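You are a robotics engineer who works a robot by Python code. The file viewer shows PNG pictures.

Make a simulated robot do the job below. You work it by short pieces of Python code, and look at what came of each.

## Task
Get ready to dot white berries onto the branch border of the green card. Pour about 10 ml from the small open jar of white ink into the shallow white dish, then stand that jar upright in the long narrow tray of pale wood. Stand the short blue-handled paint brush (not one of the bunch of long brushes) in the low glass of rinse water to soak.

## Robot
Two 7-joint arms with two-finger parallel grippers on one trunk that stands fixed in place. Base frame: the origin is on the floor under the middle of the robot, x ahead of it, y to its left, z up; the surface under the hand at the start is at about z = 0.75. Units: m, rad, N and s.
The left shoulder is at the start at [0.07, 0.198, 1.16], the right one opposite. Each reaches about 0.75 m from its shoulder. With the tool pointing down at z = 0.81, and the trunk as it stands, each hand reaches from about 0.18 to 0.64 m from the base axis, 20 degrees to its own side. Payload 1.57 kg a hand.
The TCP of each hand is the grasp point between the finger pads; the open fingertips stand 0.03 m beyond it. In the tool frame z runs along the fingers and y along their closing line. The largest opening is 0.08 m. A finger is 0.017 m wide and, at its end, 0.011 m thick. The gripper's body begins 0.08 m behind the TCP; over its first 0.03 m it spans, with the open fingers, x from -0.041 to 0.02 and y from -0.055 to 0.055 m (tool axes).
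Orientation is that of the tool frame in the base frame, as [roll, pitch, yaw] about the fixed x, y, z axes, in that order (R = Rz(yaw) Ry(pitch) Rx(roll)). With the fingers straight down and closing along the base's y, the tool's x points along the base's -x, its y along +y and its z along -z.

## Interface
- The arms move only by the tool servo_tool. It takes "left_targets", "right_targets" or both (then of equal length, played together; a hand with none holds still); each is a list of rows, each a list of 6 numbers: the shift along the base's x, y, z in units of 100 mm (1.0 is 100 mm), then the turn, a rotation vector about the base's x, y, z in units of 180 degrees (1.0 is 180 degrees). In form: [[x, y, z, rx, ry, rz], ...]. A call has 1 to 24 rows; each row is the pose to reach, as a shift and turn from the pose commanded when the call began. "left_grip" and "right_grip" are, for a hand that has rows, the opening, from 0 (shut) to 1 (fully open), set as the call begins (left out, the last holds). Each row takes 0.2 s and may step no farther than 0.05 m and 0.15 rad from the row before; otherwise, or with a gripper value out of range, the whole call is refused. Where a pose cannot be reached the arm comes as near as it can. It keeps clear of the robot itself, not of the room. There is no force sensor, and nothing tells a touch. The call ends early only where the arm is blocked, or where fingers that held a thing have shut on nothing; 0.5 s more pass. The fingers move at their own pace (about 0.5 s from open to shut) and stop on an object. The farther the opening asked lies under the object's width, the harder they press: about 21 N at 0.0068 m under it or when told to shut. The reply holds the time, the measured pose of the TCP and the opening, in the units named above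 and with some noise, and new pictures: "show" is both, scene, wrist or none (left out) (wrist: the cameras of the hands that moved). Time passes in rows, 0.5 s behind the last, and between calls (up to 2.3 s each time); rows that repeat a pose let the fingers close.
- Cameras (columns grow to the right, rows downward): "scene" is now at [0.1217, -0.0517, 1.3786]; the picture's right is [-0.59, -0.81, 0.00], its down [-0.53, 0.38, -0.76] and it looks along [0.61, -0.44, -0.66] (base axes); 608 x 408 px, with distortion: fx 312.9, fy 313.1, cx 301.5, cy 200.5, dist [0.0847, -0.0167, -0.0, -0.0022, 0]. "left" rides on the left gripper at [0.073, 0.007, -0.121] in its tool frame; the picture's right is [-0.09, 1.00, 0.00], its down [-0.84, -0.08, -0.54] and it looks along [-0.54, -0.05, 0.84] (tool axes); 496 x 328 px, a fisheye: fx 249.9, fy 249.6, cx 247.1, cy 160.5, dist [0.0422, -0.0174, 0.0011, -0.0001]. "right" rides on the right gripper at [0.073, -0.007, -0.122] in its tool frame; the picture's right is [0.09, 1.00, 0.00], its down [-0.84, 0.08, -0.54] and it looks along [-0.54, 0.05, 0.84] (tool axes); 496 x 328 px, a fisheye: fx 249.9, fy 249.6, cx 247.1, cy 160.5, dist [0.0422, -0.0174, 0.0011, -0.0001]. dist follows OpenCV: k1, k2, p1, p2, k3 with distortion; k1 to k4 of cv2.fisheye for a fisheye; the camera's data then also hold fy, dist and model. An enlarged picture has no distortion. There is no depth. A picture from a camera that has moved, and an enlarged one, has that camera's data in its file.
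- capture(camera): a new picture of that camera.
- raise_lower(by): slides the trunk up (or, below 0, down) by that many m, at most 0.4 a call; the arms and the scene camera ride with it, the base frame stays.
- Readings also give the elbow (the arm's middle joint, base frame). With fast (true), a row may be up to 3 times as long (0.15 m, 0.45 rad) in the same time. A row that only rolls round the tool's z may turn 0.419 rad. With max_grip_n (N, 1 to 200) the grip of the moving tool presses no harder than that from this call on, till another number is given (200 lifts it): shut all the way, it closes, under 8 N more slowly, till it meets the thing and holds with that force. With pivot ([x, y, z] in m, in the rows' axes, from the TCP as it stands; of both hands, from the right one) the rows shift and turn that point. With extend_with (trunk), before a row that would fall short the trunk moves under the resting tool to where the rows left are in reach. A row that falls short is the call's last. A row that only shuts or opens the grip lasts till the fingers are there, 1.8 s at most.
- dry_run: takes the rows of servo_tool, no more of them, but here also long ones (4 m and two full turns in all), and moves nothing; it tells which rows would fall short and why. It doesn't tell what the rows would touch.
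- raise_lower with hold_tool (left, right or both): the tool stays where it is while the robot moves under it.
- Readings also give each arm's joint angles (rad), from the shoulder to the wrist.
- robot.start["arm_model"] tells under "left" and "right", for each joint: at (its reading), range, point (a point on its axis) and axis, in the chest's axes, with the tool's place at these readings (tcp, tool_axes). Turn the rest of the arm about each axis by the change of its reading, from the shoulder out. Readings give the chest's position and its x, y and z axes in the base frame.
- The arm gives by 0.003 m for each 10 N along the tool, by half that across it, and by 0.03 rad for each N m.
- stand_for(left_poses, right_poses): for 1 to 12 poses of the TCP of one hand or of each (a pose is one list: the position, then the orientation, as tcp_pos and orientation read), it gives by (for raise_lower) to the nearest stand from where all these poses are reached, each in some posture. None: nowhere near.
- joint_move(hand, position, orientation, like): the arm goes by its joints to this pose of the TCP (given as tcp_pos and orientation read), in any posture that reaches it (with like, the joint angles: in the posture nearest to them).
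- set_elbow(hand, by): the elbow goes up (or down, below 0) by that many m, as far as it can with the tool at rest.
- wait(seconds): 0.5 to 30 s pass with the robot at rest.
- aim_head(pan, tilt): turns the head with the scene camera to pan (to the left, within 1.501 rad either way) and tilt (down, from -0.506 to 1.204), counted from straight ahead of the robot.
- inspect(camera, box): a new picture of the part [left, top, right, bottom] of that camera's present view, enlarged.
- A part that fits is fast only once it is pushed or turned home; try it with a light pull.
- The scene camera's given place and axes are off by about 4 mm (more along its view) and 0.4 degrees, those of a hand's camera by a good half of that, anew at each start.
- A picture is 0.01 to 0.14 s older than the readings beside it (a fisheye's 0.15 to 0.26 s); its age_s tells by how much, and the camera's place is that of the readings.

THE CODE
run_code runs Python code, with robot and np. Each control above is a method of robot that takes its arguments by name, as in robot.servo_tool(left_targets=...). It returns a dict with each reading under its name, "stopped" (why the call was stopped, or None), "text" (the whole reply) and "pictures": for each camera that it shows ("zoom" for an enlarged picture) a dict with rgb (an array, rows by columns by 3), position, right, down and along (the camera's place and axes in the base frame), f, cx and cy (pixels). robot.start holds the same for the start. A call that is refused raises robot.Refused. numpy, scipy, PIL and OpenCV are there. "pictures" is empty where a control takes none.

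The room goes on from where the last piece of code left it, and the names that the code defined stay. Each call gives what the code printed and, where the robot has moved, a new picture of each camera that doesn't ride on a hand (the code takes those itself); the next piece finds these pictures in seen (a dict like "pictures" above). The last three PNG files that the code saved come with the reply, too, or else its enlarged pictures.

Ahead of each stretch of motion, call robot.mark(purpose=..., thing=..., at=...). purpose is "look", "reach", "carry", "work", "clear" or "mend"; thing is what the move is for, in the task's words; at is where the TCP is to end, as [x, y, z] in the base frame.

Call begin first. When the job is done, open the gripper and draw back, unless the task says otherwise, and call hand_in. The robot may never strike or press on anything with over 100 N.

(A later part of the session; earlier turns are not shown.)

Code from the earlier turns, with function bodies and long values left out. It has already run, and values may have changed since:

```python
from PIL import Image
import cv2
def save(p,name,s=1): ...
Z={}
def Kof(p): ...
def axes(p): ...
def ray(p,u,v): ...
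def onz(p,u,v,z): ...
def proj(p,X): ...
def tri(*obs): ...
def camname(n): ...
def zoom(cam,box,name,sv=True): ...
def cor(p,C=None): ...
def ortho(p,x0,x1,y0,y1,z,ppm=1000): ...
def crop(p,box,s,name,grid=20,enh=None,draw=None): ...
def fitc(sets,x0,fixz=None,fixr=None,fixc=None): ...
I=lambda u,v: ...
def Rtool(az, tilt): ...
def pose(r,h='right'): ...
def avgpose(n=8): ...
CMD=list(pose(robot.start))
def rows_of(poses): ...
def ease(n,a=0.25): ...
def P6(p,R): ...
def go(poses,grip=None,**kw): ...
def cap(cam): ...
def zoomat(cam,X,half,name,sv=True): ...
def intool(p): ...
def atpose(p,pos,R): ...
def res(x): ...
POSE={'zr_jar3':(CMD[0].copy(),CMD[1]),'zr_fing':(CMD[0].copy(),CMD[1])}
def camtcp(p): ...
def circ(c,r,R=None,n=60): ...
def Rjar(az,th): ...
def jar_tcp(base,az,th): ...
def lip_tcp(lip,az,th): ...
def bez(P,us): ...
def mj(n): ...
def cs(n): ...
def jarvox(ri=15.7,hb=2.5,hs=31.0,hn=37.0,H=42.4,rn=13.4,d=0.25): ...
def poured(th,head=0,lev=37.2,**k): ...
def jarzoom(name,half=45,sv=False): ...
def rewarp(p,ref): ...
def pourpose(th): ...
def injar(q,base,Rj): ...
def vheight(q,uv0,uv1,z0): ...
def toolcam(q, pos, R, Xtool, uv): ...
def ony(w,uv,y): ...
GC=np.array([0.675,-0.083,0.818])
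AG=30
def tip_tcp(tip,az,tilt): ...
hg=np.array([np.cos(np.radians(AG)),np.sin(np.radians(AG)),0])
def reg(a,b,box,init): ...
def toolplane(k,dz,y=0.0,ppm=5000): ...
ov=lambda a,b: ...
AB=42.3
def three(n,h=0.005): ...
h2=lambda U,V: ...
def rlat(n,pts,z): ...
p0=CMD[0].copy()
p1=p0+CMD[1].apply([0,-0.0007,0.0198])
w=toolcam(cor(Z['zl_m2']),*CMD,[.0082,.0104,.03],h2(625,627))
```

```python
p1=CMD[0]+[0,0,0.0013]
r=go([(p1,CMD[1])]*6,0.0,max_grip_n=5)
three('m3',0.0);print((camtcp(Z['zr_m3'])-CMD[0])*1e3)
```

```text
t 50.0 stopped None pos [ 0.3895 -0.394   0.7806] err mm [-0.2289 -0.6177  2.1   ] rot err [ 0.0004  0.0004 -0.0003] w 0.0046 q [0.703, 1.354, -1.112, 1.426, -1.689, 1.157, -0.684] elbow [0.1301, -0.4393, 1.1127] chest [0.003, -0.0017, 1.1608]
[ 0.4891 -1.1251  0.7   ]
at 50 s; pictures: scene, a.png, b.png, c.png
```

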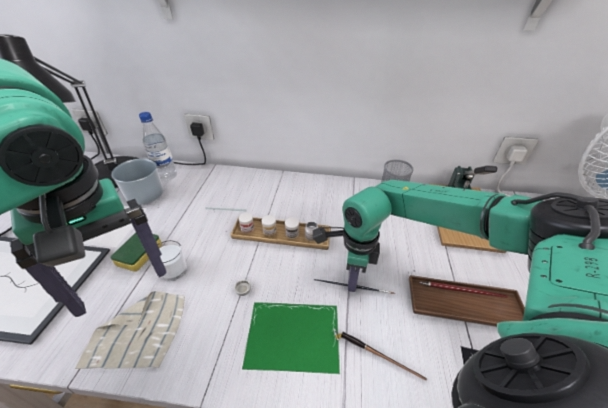

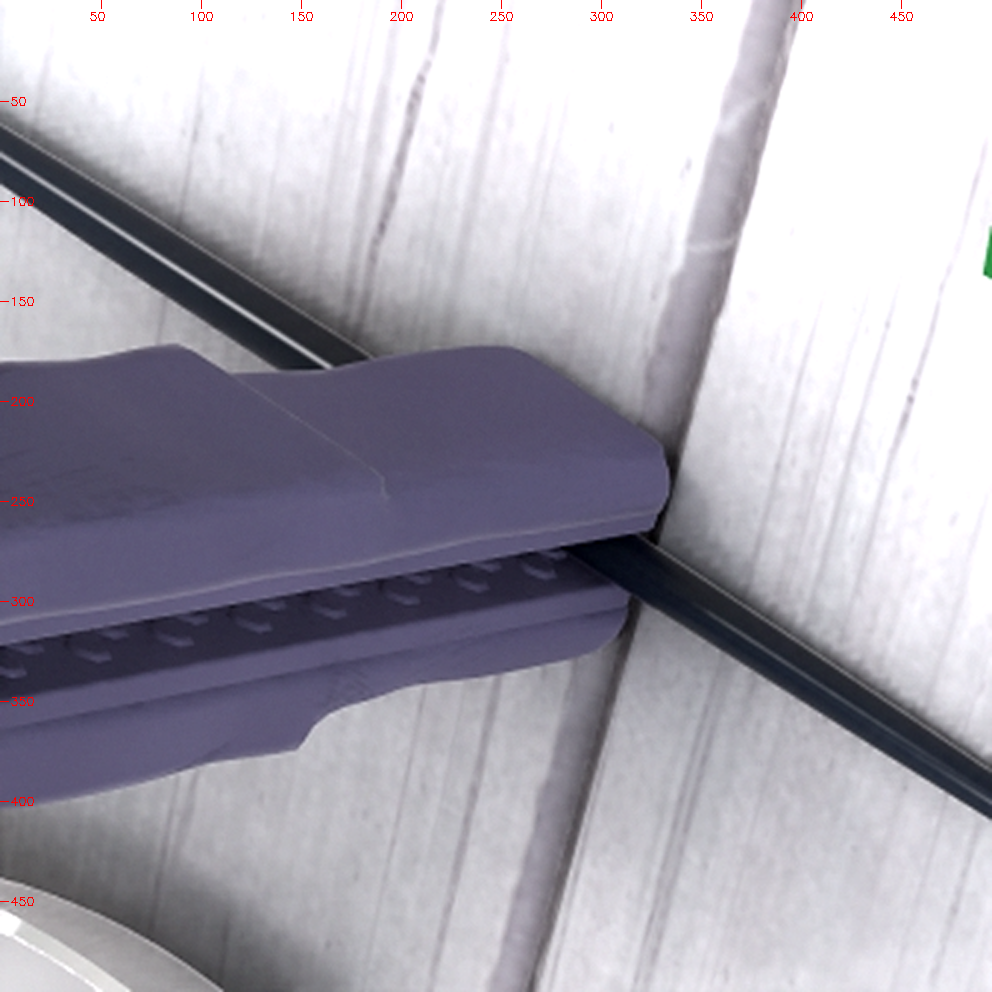

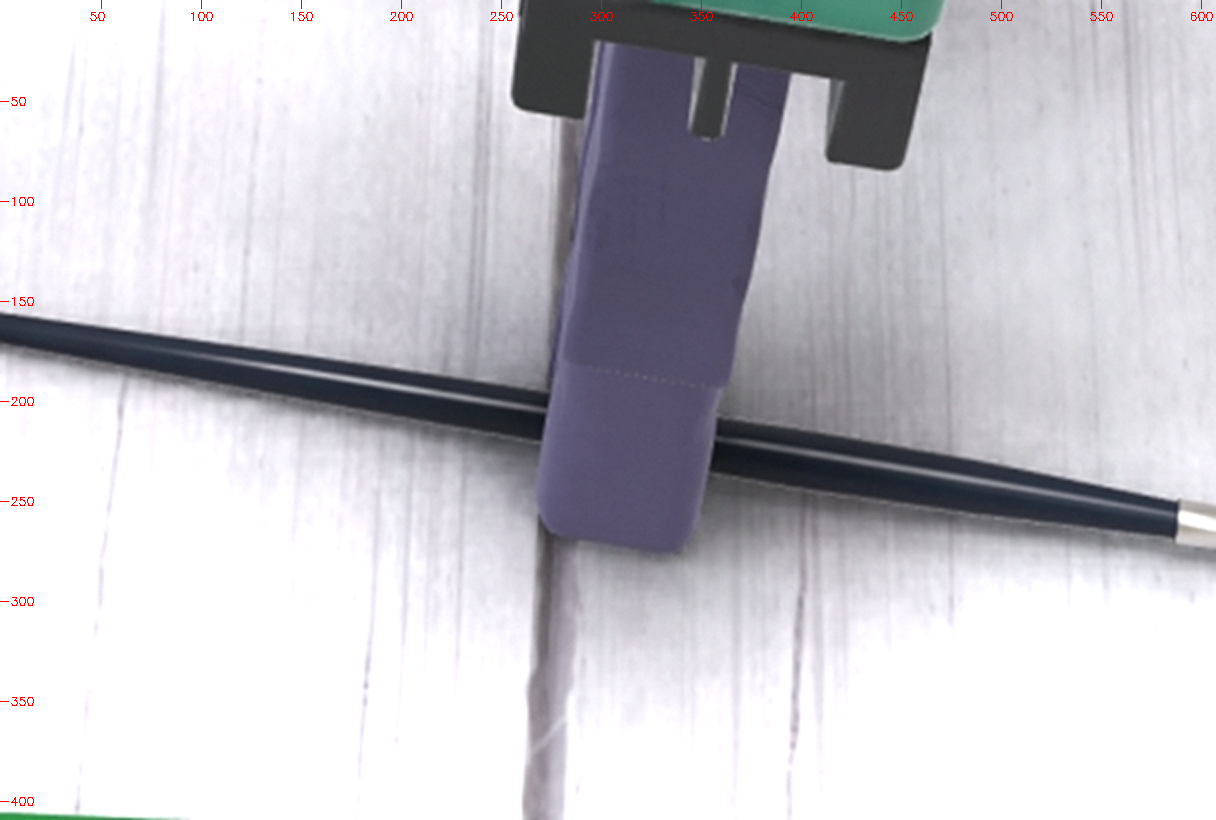

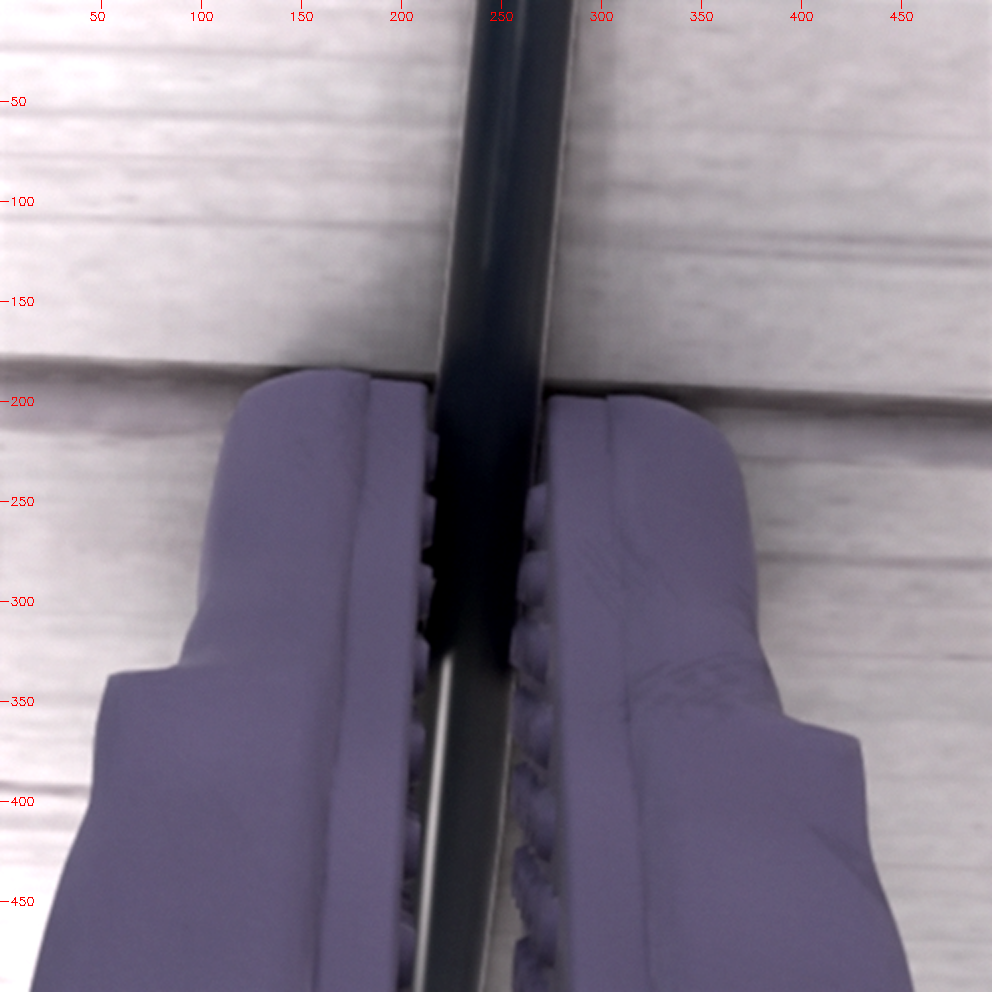

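```python
def side(n):
    X=CMD[0]+CMD[1].apply([-0.005,0,0.027])
    zoomat('scene',X,52,'z_'+n,False);zoomat('left',X,15,'zl_'+n,False);zoom('right',[205,85,290,170],'zr_'+n,False);POSE[n]=(CMD[0].copy(),CMD[1])
def toolplane(k,ps,y=0.0,ppm=5000,xr=(0.095,-0.11),zr=(-0.0,0.06)):
    w=injar(cor(Z[k]),*ps)
    xs=np.arange(*xr,-1/ppm);zs=np.arange(*zr,1/ppm);X,Zz=np.meshgrid(xs,zs)
    uv=proj(w,np.c_[X.ravel(),np.full(X.size,y),Zz.ravel()]).reshape(*X.shape,2).astype(np.float32)
    return cv2.remap(Z[k]['rgb'],uv[...,0],uv[...,1],cv2.INTER_CUBIC)
side('n0')
p0=CMD[0].copy()
r=go([(p0+[0,0,d],CMD[1]) for d in(0.001,0.004,0.008,0.011)])
side('n1')
r=robot.wait(seconds=2.0);print(r['t'],r['right_grip_width'],r['stopped'])
side('n2')
Image.fromarray(np.vstack([toolplane('z_'+n,POSE[n]) for n in('n0','n1','n2')])).save('a.png')
Image.fromarray(np.hstack([Z['zl_'+n]['rgb'] for n in('n0','n1','n2')])).save('b.png')
Image.fromarray(np.hstack([Z['zr_'+n]['rgb'] for n in('n0','n1','n2')])).save('c.png')
```

```text
t 51.1 stopped None pos [ 0.3895 -0.3946  0.7896] err mm [-0.2289 -1.2177  0.1   ] rot err [ 0.0019  0.0017 -0.0003] w 0.005 q [0.71, 1.377, -1.103, 1.454, -1.682, 1.175, -0.675] elbow [0.1297, -0.4401, 1.1135] chest [0.004, -0.0015, 1.1594]
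53.1 0.005 None
at 53 s; pictures: scene, a.png, b.png, c.png
```

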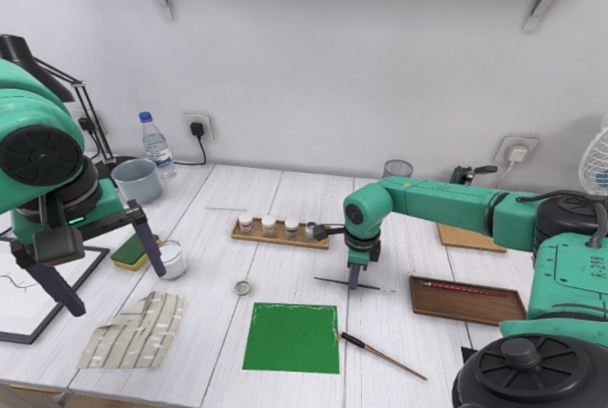

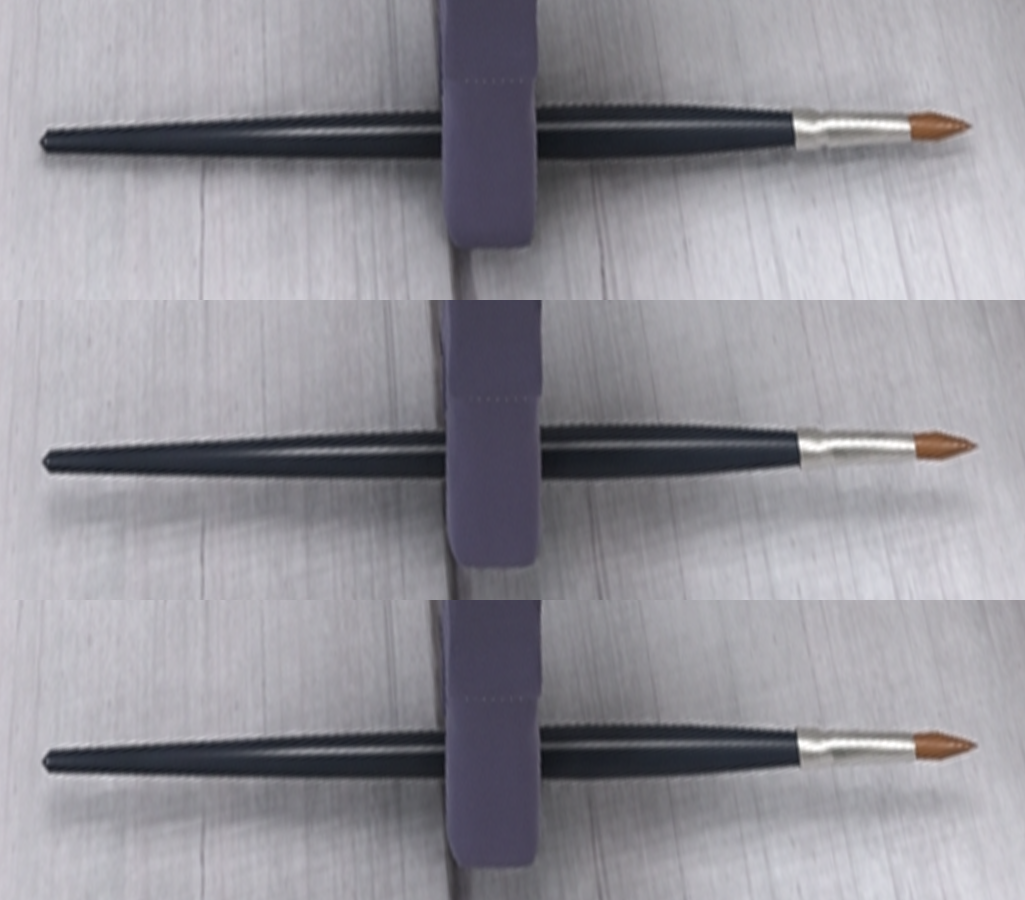

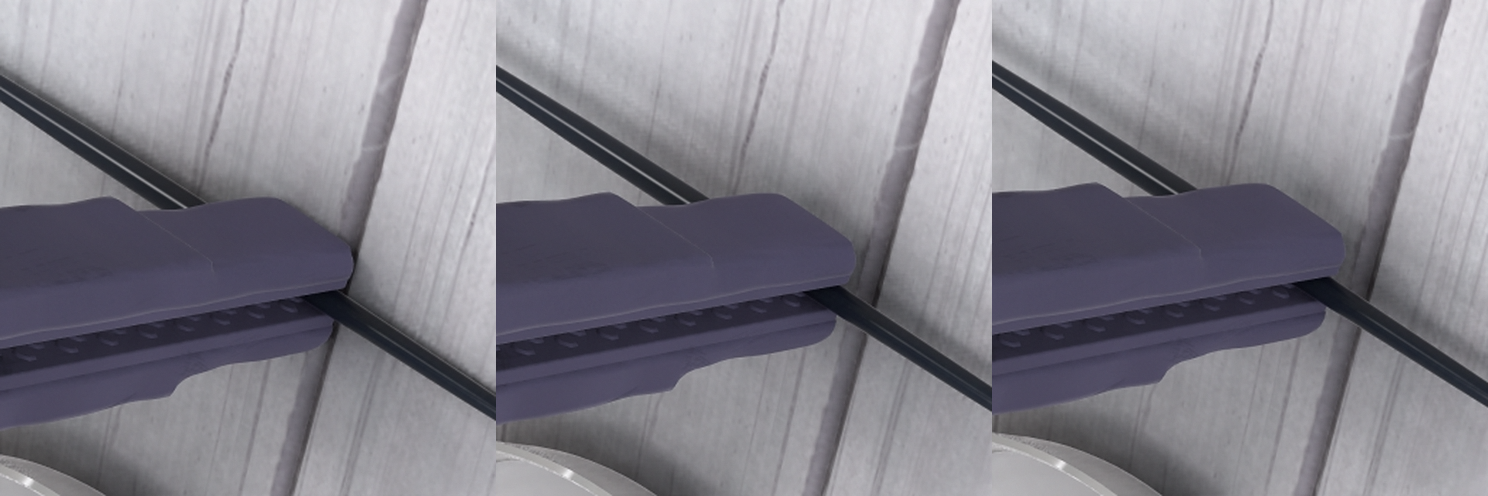

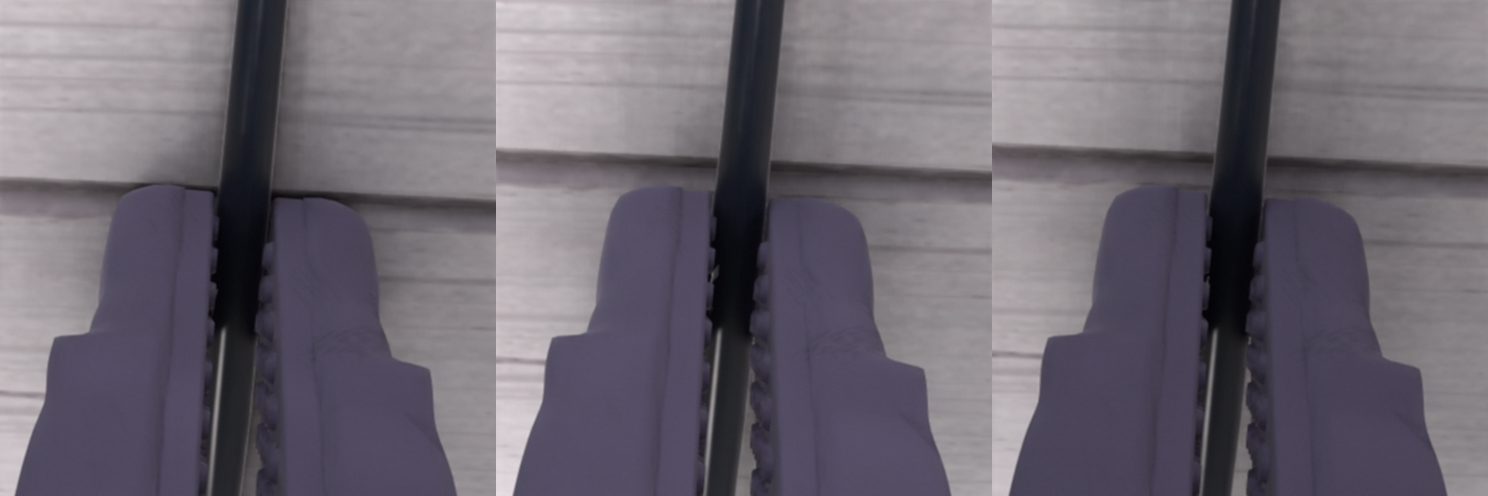

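```python
TT=np.array([-0.0965,0,0.0253]);TE=np.array([0.0885,0,0.0288])
t0=CMD[0]+CMD[1].apply(TT);t1=GC+hg*0.003+[0,0,0.014]
us=cs(24)
B=bez([t0,t0+[0.02,0.02,0.04],t0+[0.22,0.22,0.0],t1+[-0.10,-0.105,0.03],t1+[-0.015,-0.015,0.03],t1],us)
sm=lambda u:3*u*u-2*u**3
ps=[tip_tcp(b,AB+(AG-AB)*u,60*(0.5*u**1.5+0.5*sm(u))) for b,u in zip(B,us)]
print(np.c_[B,np.linalg.norm(B[:,:2]-GC[:2],axis=1),[p for p,R in ps]][1::2])
d=robot.dry_run(right_targets=rows_of(ps))['text'];print(d)
near=np.linalg.norm(B[:,:2]-GC[:2],axis=1)<0.06
assert d.startswith('every') and B[near,2].min()>0.83
robot.mark(purpose='carry',thing='short blue-handled paint brush, into the low glass of rinse water',at=[0.688,-0.076,0.853])
r=go(ps)
R8=cap('right');save(R8,'r8.png',2);POSE['R8']=(CMD[0].copy(),CMD[1]);print((camtcp(R8)-CMD[0])*1e3)
zoomat('left',GC+[0.01,0,0.02],50,'zl_g2',False);crop(Z['zl_g2'],(0,0,496,496),2,'a.png',grid=50)
zoomat('scene',GC+[0.02,0,0.04],70,'z_g2',False);crop(Z['z_g2'],(0,0,608,410),2,'b.png',grid=50)
```

```text
[[ 0.3233 -0.4534  0.7699  0.5107  0.3949 -0.3887  0.7953]
 [ 0.3412 -0.4354  0.7776  0.4853  0.4132 -0.3717  0.8044]
 [ 0.3707 -0.4055  0.7837  0.4434  0.4428 -0.3439  0.8147]
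 [ 0.4092 -0.3662  0.7896  0.3884  0.4802 -0.3082  0.8288]
 [ 0.4536 -0.3203  0.7974  0.3246  0.5214 -0.2678  0.8484]
 [ 0.5007 -0.271   0.8082  0.2564  0.5621 -0.2261  0.8727]
 [ 0.547  -0.2217  0.8218  0.1887  0.5995 -0.1856  0.8986]
 [ 0.5898 -0.1756  0.8357  0.1258  0.6322 -0.148   0.9216]
 [ 0.6267 -0.1356  0.8452  0.0714  0.6604 -0.1147  0.9367]
 [ 0.6555 -0.1046  0.8459  0.0291  0.6829 -0.0883  0.9404]
 [ 0.6729 -0.0863  0.8381  0.0039  0.6968 -0.0724  0.9339]
 [ 0.6776 -0.0815  0.832   0.003   0.7004 -0.0683  0.9282]]
every row is in reach
t 58.8 stopped None pos [ 0.6999 -0.0695  0.9282] err mm [-0.5088 -1.1698 -0.0215] rot err [-0.003  -0.0015 -0.0023] w 0.005 q [0.983, 0.407, -0.89, 0.895, -1.871, 0.515, -0.431] elbow [0.28, -0.2782, 1.0429] chest [0.0033, 0.0002, 1.1601]
[-0.3187  0.6456 -1.7413]
at 59 s; pictures: scene, r8.png, a.png, b.png
```

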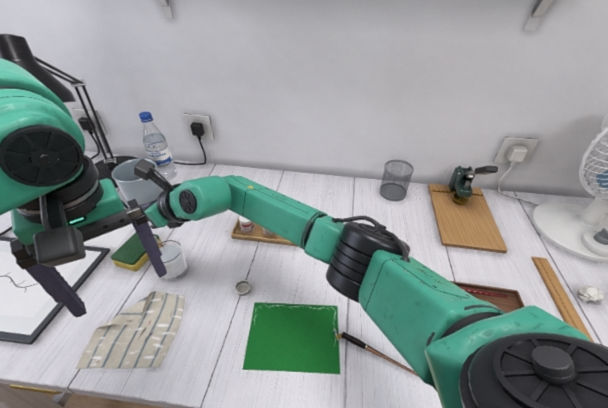

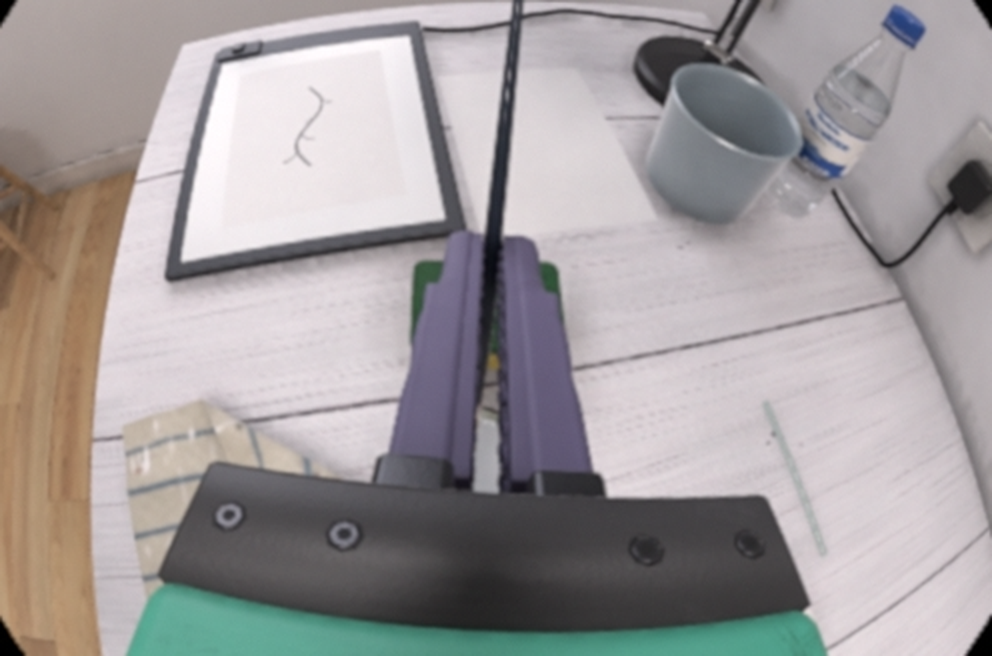

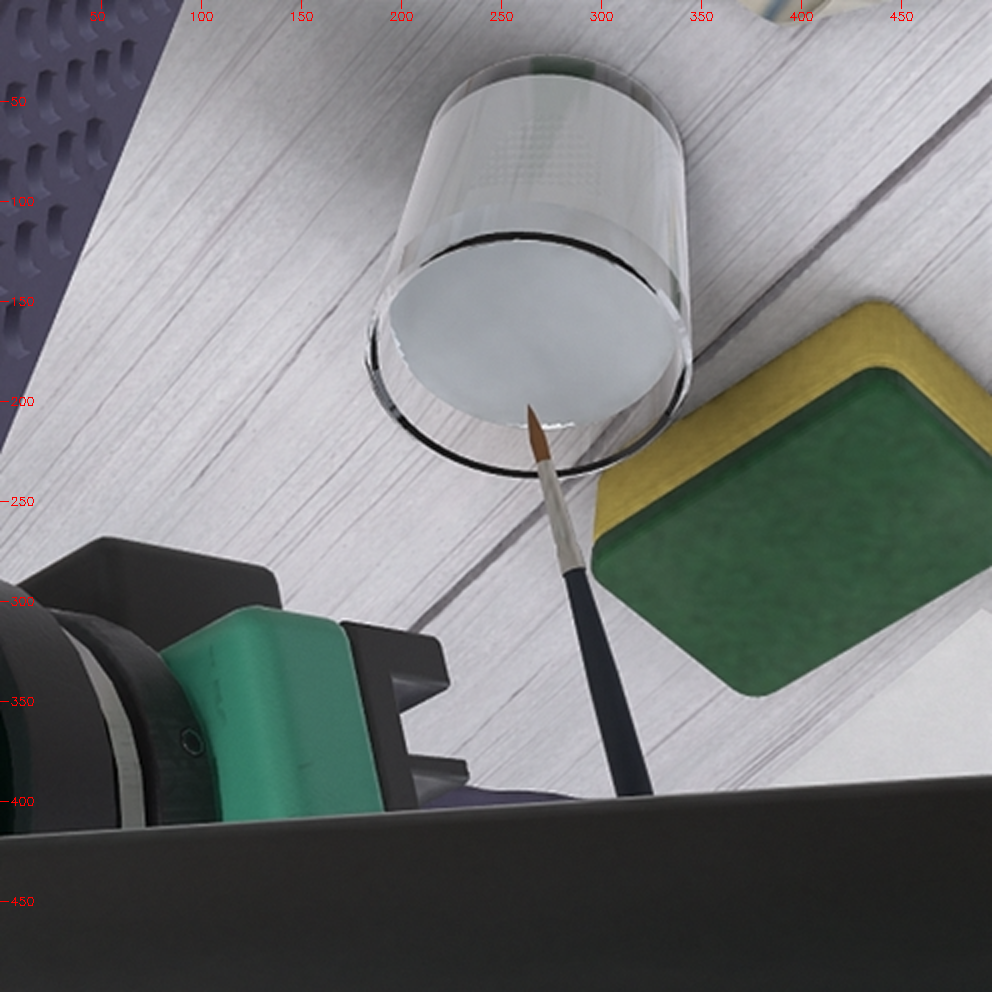

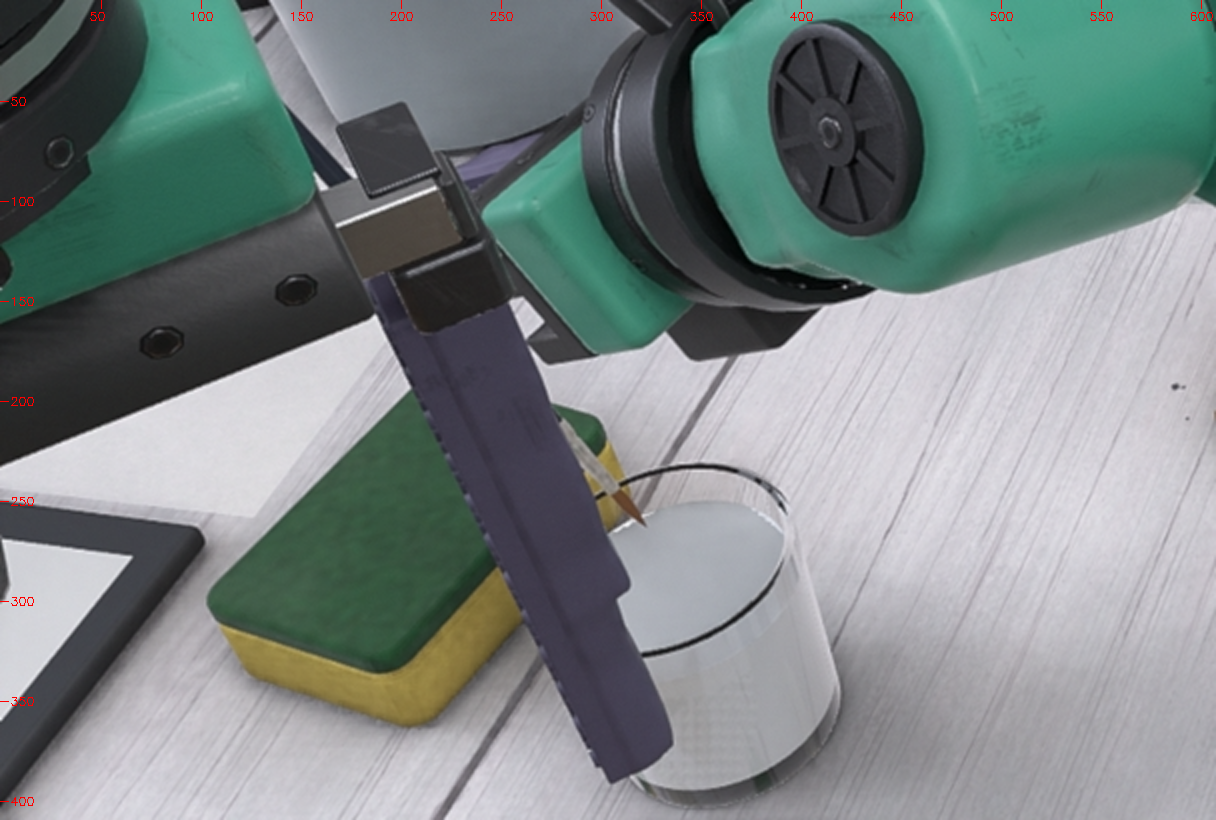

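```python
ql=cor(Z['zl_g2']);qs=cor(Z['z_g2'])
gL=(ql,h2,[(525,235),(470,243),(425,265),(375,325),(376,375),(402,420),(450,455),(510,473),(580,471),(635,448),(675,405),(685,365),(655,290),(615,258),(570,240)])
gS=(qs,h2,[(597,496),(645,474),(700,465),(750,474),(780,497),(770,583),(740,616),(700,641),(645,655)])
for s_,uv,fe in((gL,(528,402),(575,571)),(gS,(647,527),(562,422))):
    c,e=fitc([s_],[*GC,.0317],fixz=.818);print(c,e,'tip-centre',(onz(s_[0],*h2(*uv),.832)-c[:3])*1e3)
    F=CMD[0]+CMD[1].apply(TT+(TE-TT)*35.8/185);print('  ferrule-centre',(onz(s_[0],*h2(*fe),F[2])-c[:3])*1e3,'expected',(F-GC)*1e3)
print('expected tip',(t1-GC)*1e3)
zoom('right',[222,170,266,250],'zr_g2',False);crop(Z['zr_g2'],(0,0,496,496),2,'a.png',grid=50)
q=atpose(Z['zr_g2'],*POSE['R8']);print(proj(q,[GC+hg*0.0317,t1])*2+.5)
# height of the glass from its base and rim in the left picture
c0=fitc([(cor(Z['zl_g1']),h2,[(400,120),(440,75),(500,45),(565,35),(630,45),(690,75),(735,130)])],[.68,-.08,.751,.029],fixz=0.7505)[0]
rimL=(cor(Z['zl_g1']),h2,[(525,298),(450,308),(380,341),(308,440),(312,500),(345,563),(410,614),(480,636),(545,641),(630,628),(700,590),(743,535),(751,490),(710,377),(660,334),(595,306)])
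print(c0,fitc([rimL],[*GC,.0317],fixc=c0[:2]),fitc([(cor(Z['zl_g1']),h2,[(400,137),(440,98),(500,73),(560,67),(625,76),(685,106),(730,160)])],[*GC[:2],.758,.029],fixc=c0[:2]))
```

```text
[ 0.6739 -0.0808  0.818   0.0316] 0.23 tip-centre [-1.1816  1.1037 14.    ]
  ferrule-centre [14.542  10.4817 44.6651] expected [18.6079 10.7433 44.6651]
[ 0.6743 -0.0828  0.818   0.0319] 0.25 tip-centre [-1.4848  0.6021 14.    ]
  ferrule-centre [14.0179  8.2261 44.6651] expected [18.6079 10.7433 44.6651]
expected tip [ 2.5981  1.5    14.    ]
[[413.9369 412.9434]
 [396.4431 736.0402]]
[ 0.6726 -0.0803  0.7505  0.0287] (array([ 0.6726, -0.0803,  0.8198,  0.0316]), 0.32) (array([ 0.6726, -0.0803,  0.7594,  0.029 ]), 0.26)
at 59 s; pictures: a.png
```

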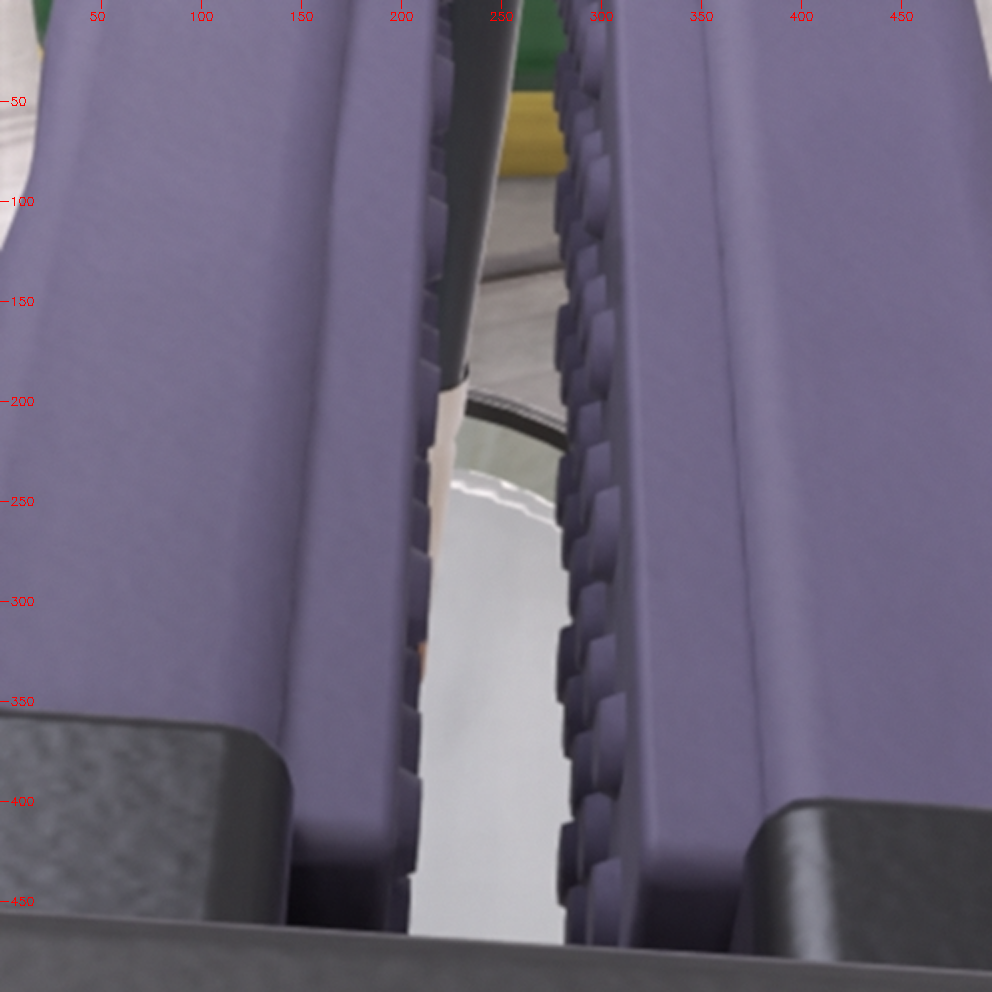

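```python
GC=np.array([0.6765,-0.0822,0.820])
t0=CMD[0]+CMD[1].apply(TT);t1=np.r_[GC[:2],0.7618]-hg*0.022
us=cs(12);B=bez([t0,t0-hg*0.008-[0,0,0.035],t1],us)
ps=[tip_tcp(b,AG,60-6.6*u) for b,u in zip(B,us)]
rimp=GC+hg*0.0305
for p,R in ps[1::2]:
    a=p+R.apply(TT);d=R.apply(TE-TT);d/=np.linalg.norm(d);e=rimp-a;print('rim to axis %.1f at %.0f'%(np.linalg.norm(e-d*(d@e))*1e3,d@e*1e3))
print(robot.dry_run(right_targets=rows_of(ps))['text'])
r=go(ps)
zoom('right',[190,100,300,210],'zr_g3');print((camtcp(Z['zr_g3'])-CMD[0])*1e3)
zoomat('left',GC+[0.01,0,0.0],50,'zl_g3',False);crop(Z['zl_g3'],(0,0,496,496),2,'a.png',grid=50)
zoomat('scene',GC+[0.02,0,0.02],55,'z_g3')
```

```text
rim to axis 29.6 at 10
rim to axis 25.2 at 23
rim to axis 19.0 at 42
rim to axis 12.6 at 60
rim to axis 7.8 at 73
rim to axis 6.0 at 78
every row is in reach
t 61.5 stopped None pos [ 0.6891 -0.075   0.8533] err mm [-0.5847 -0.4122 -1.0564] rot err [-0.0029 -0.004  -0.0027] w 0.005 q [0.934, 0.332, -0.908, 0.724, -1.819, 0.497, -0.564] elbow [0.2755, -0.2602, 1.0293] chest [0.0032, 0.0002, 1.1601]
[ 0.9438  0.1353 -0.9015]
at 62 s; pictures: scene, zr_g3.png, a.png, z_g3.png
```

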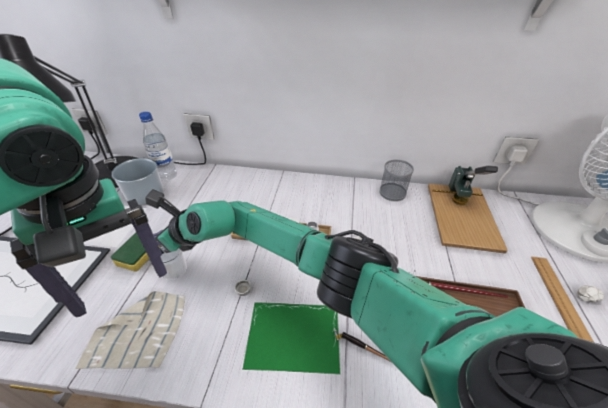

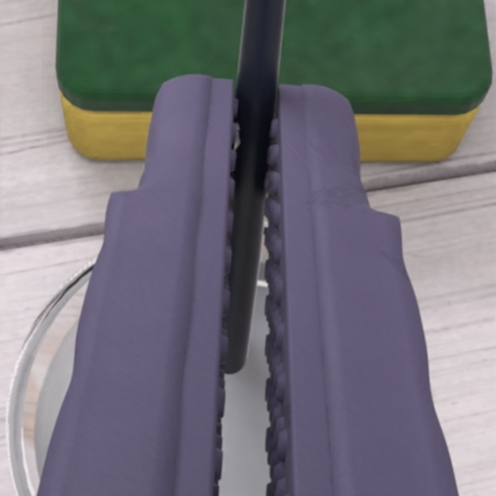

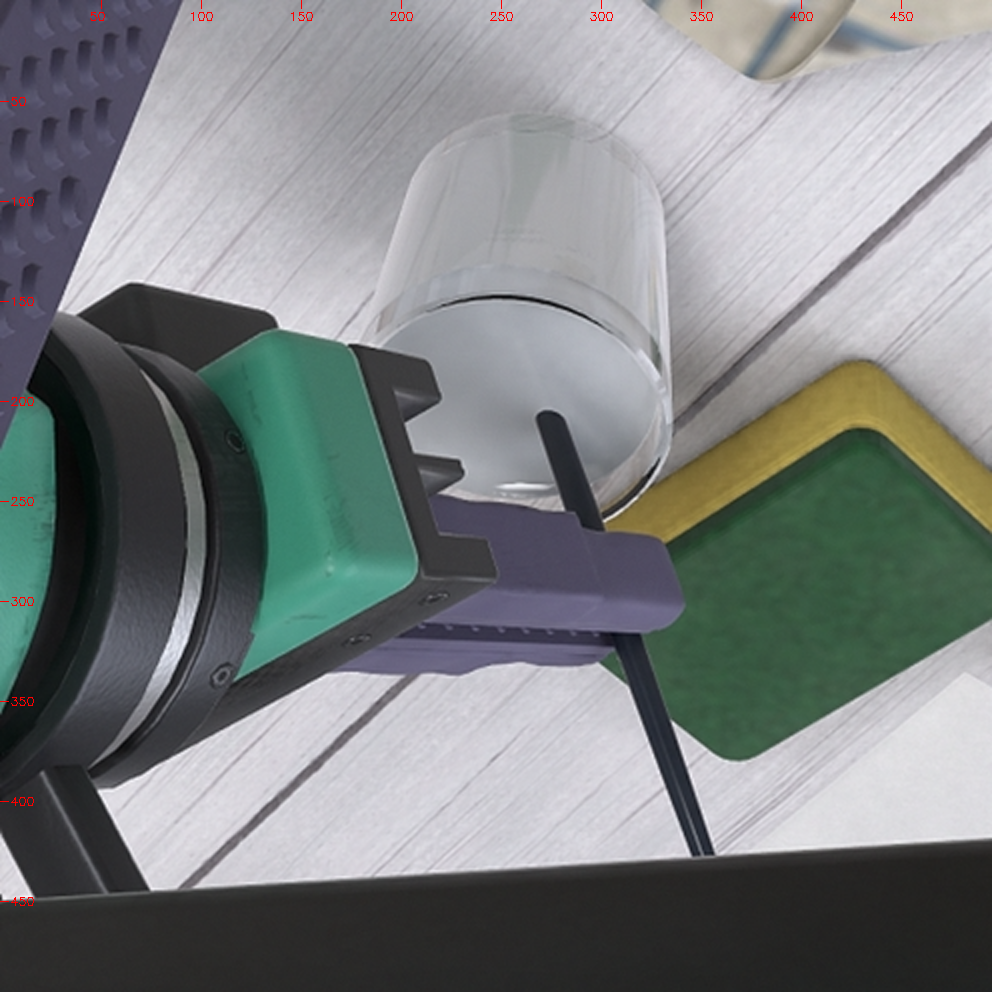

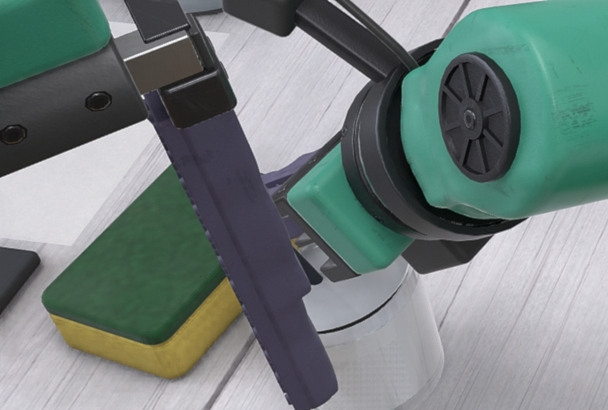

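```python
pend=np.array([0.50,-0.27,0.96])
robot.mark(purpose='clear',thing='paint brush standing in the low glass',at=[float(v) for v in pend])
r=go([(CMD[0],CMD[1])]*2,0.22)
zoom('right',[190,100,300,210],'zr_g4')
zoomat('left',GC+[0.01,0,0.0],50,'zl_g4',False);crop(Z['zl_g4'],(0,0,496,496),2,'a.png',grid=50)
save(cap('right'),'r9.png',2)
```

```text
t 62.3 stopped None pos [ 0.6889 -0.0762  0.8541] err mm [-0.7847 -1.6122 -0.2564] rot err [-0.0014 -0.0031 -0.0013] w 0.0179 q [0.935, 0.332, -0.906, 0.723, -1.817, 0.499, -0.567] elbow [0.2769, -0.2579, 1.0306] chest [0.0032, 0.0002, 1.1601]
at 62 s; pictures: scene, zr_g4.png, a.png, r9.png
```

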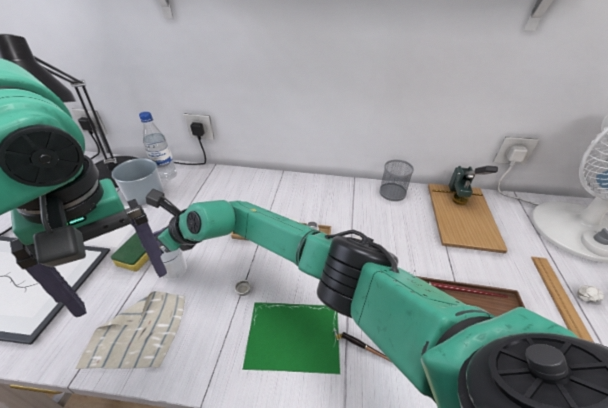

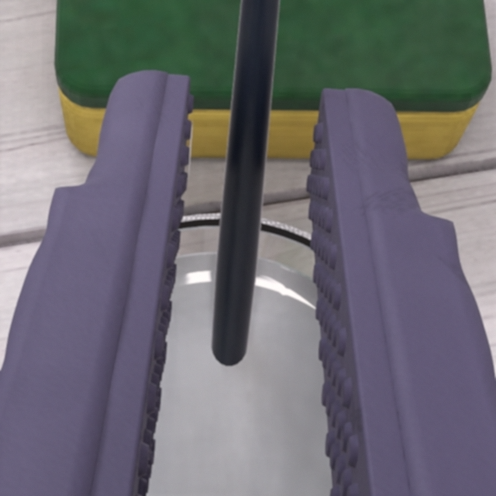

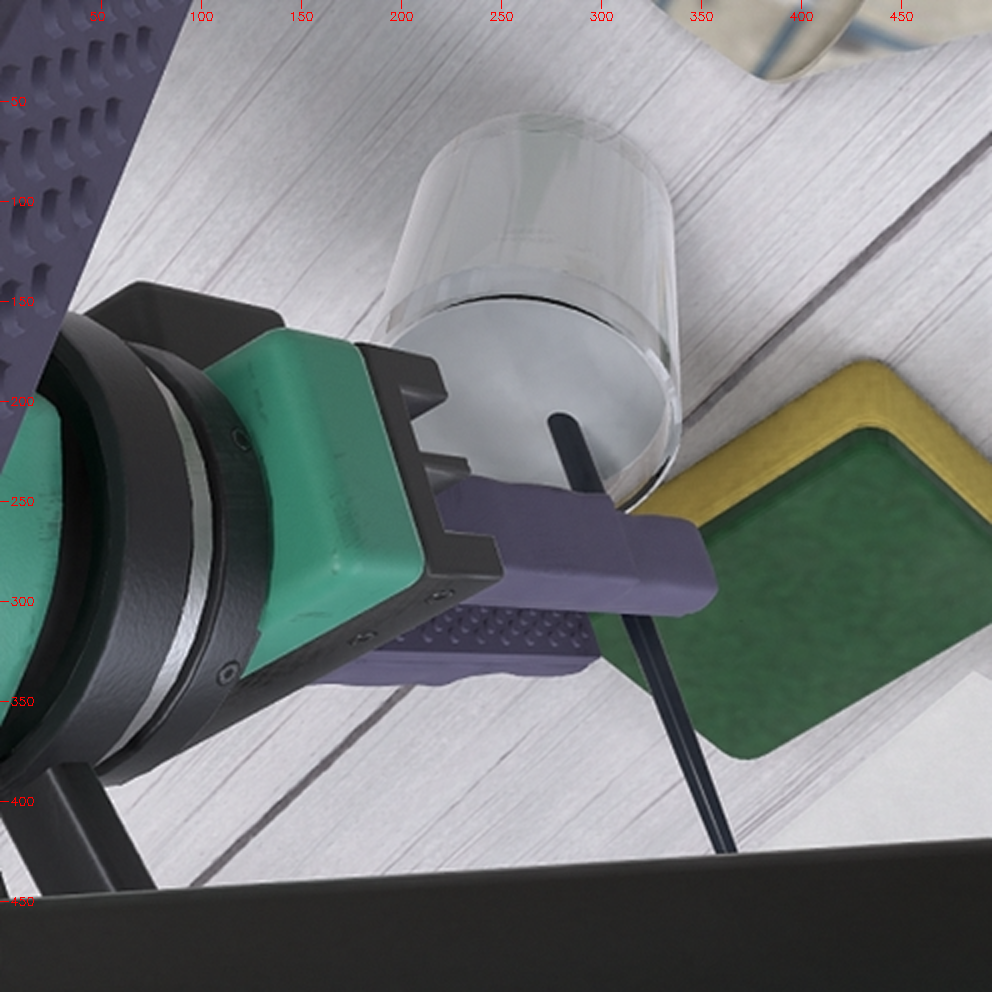

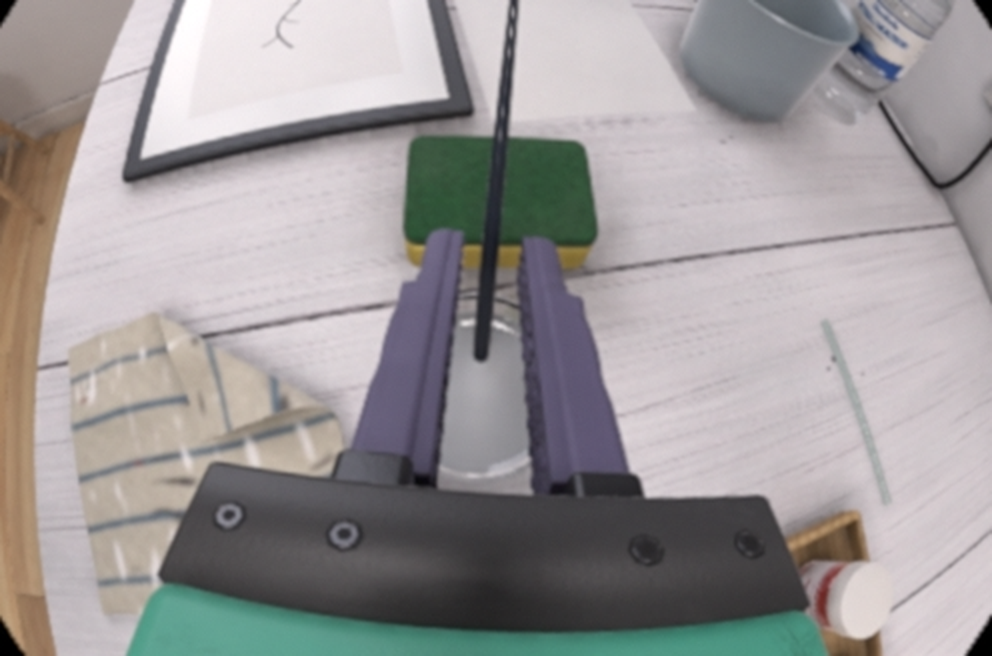

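```python
p0=CMD[0].copy();Rc=CMD[1];us=cs(12)
B=bez([p0,p0-Rc.apply([0,0,0.13]),pend],us)
ps=[(b,Rtool(AG,53.4-13*u*u)) for b,u in zip(B,us)]
print(robot.dry_run(right_targets=rows_of(ps))['text'])
r=go(ps,1.0)
zoomat('left',GC+[0.02,0,0.0],50,'zl_f1',False);zoomat('left',[0.51,-0.44,0.77],42,'zl_f2',False)
Image.fromarray(np.hstack([Z[k]['rgb'] for k in('zl_f1','zl_f2')])).save('a.png')
zoomat('scene',GC+[0.02,0,0.02],55,'z_f3')
save(cap('right'),'r10.png',2)
```

```text
every row is in reach
t 65.3 stopped None pos [ 0.4979 -0.2717  0.9597] err mm [-2.1 -1.7 -0.3] rot err [-0.0009 -0.0039 -0.0059] w 0.0797 q [0.674, 1.485, -0.794, 1.796, -1.456, 0.784, -0.326] elbow [0.1087, -0.443, 1.1373] chest [0.0031, -0.0018, 1.16]
at 65 s; pictures: scene, a.png, z_f3.png, r10.png
```

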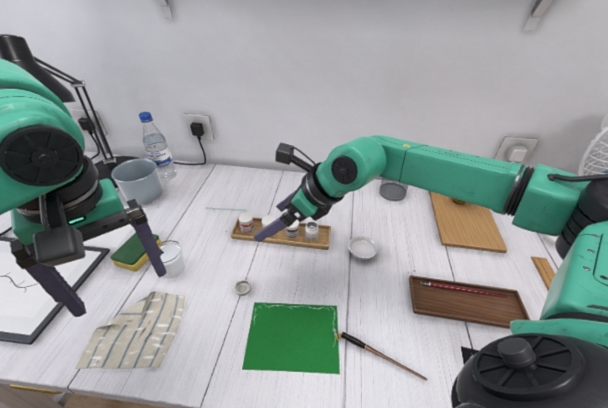

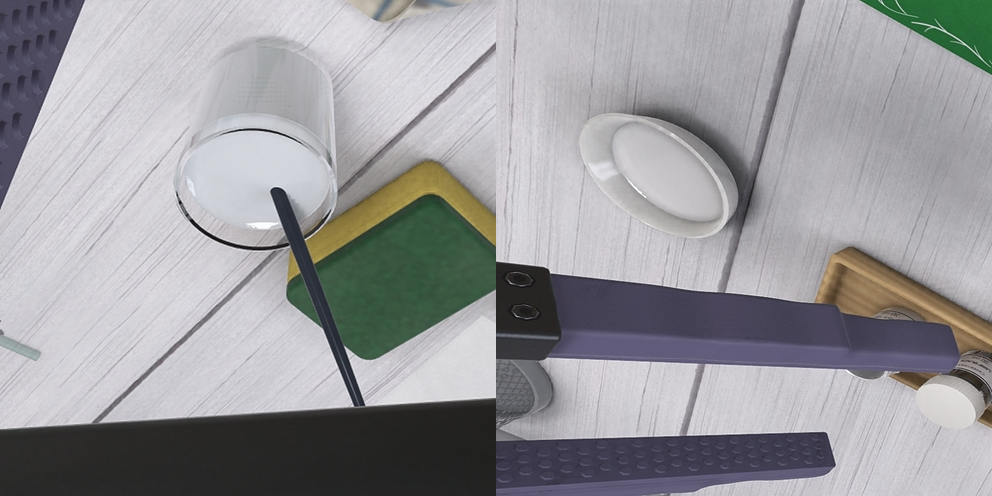

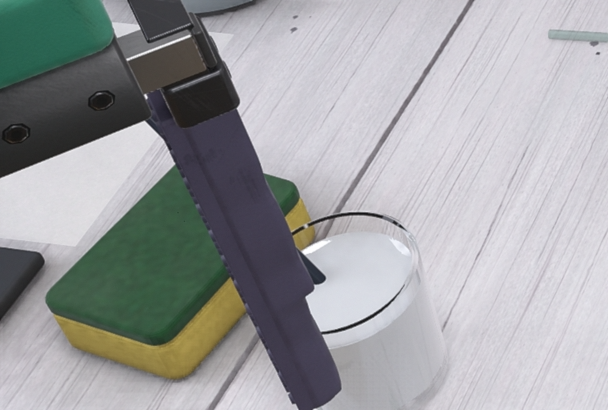

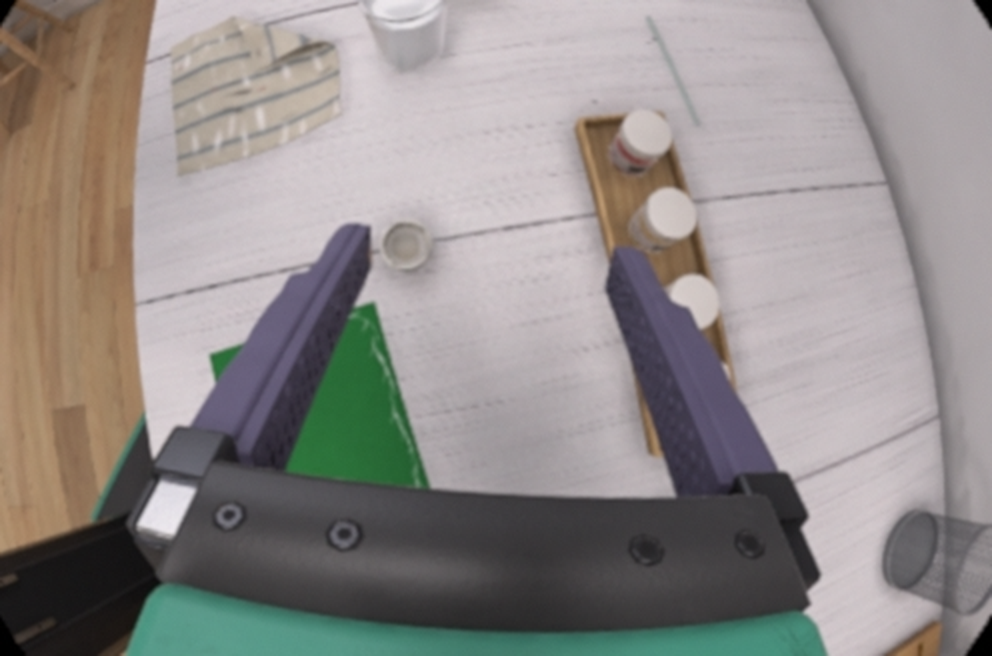

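```python
r=robot.wait(seconds=2.0)
zoomat('left',GC+[0.02,0,0.0],50,'zl_f4',False)
Image.fromarray(np.hstack([Z['zl_f1']['rgb'],rewarp(Z['zl_f4'],Z['zl_f1'])])).save('a.png')
zoom('scene',[290,205,400,279],'z_f5',False);crop(Z['z_f5'],(0,0,608,410),2,'b.png',grid=0)
```

```text
at 67 s; pictures: scene, a.png, b.png
```

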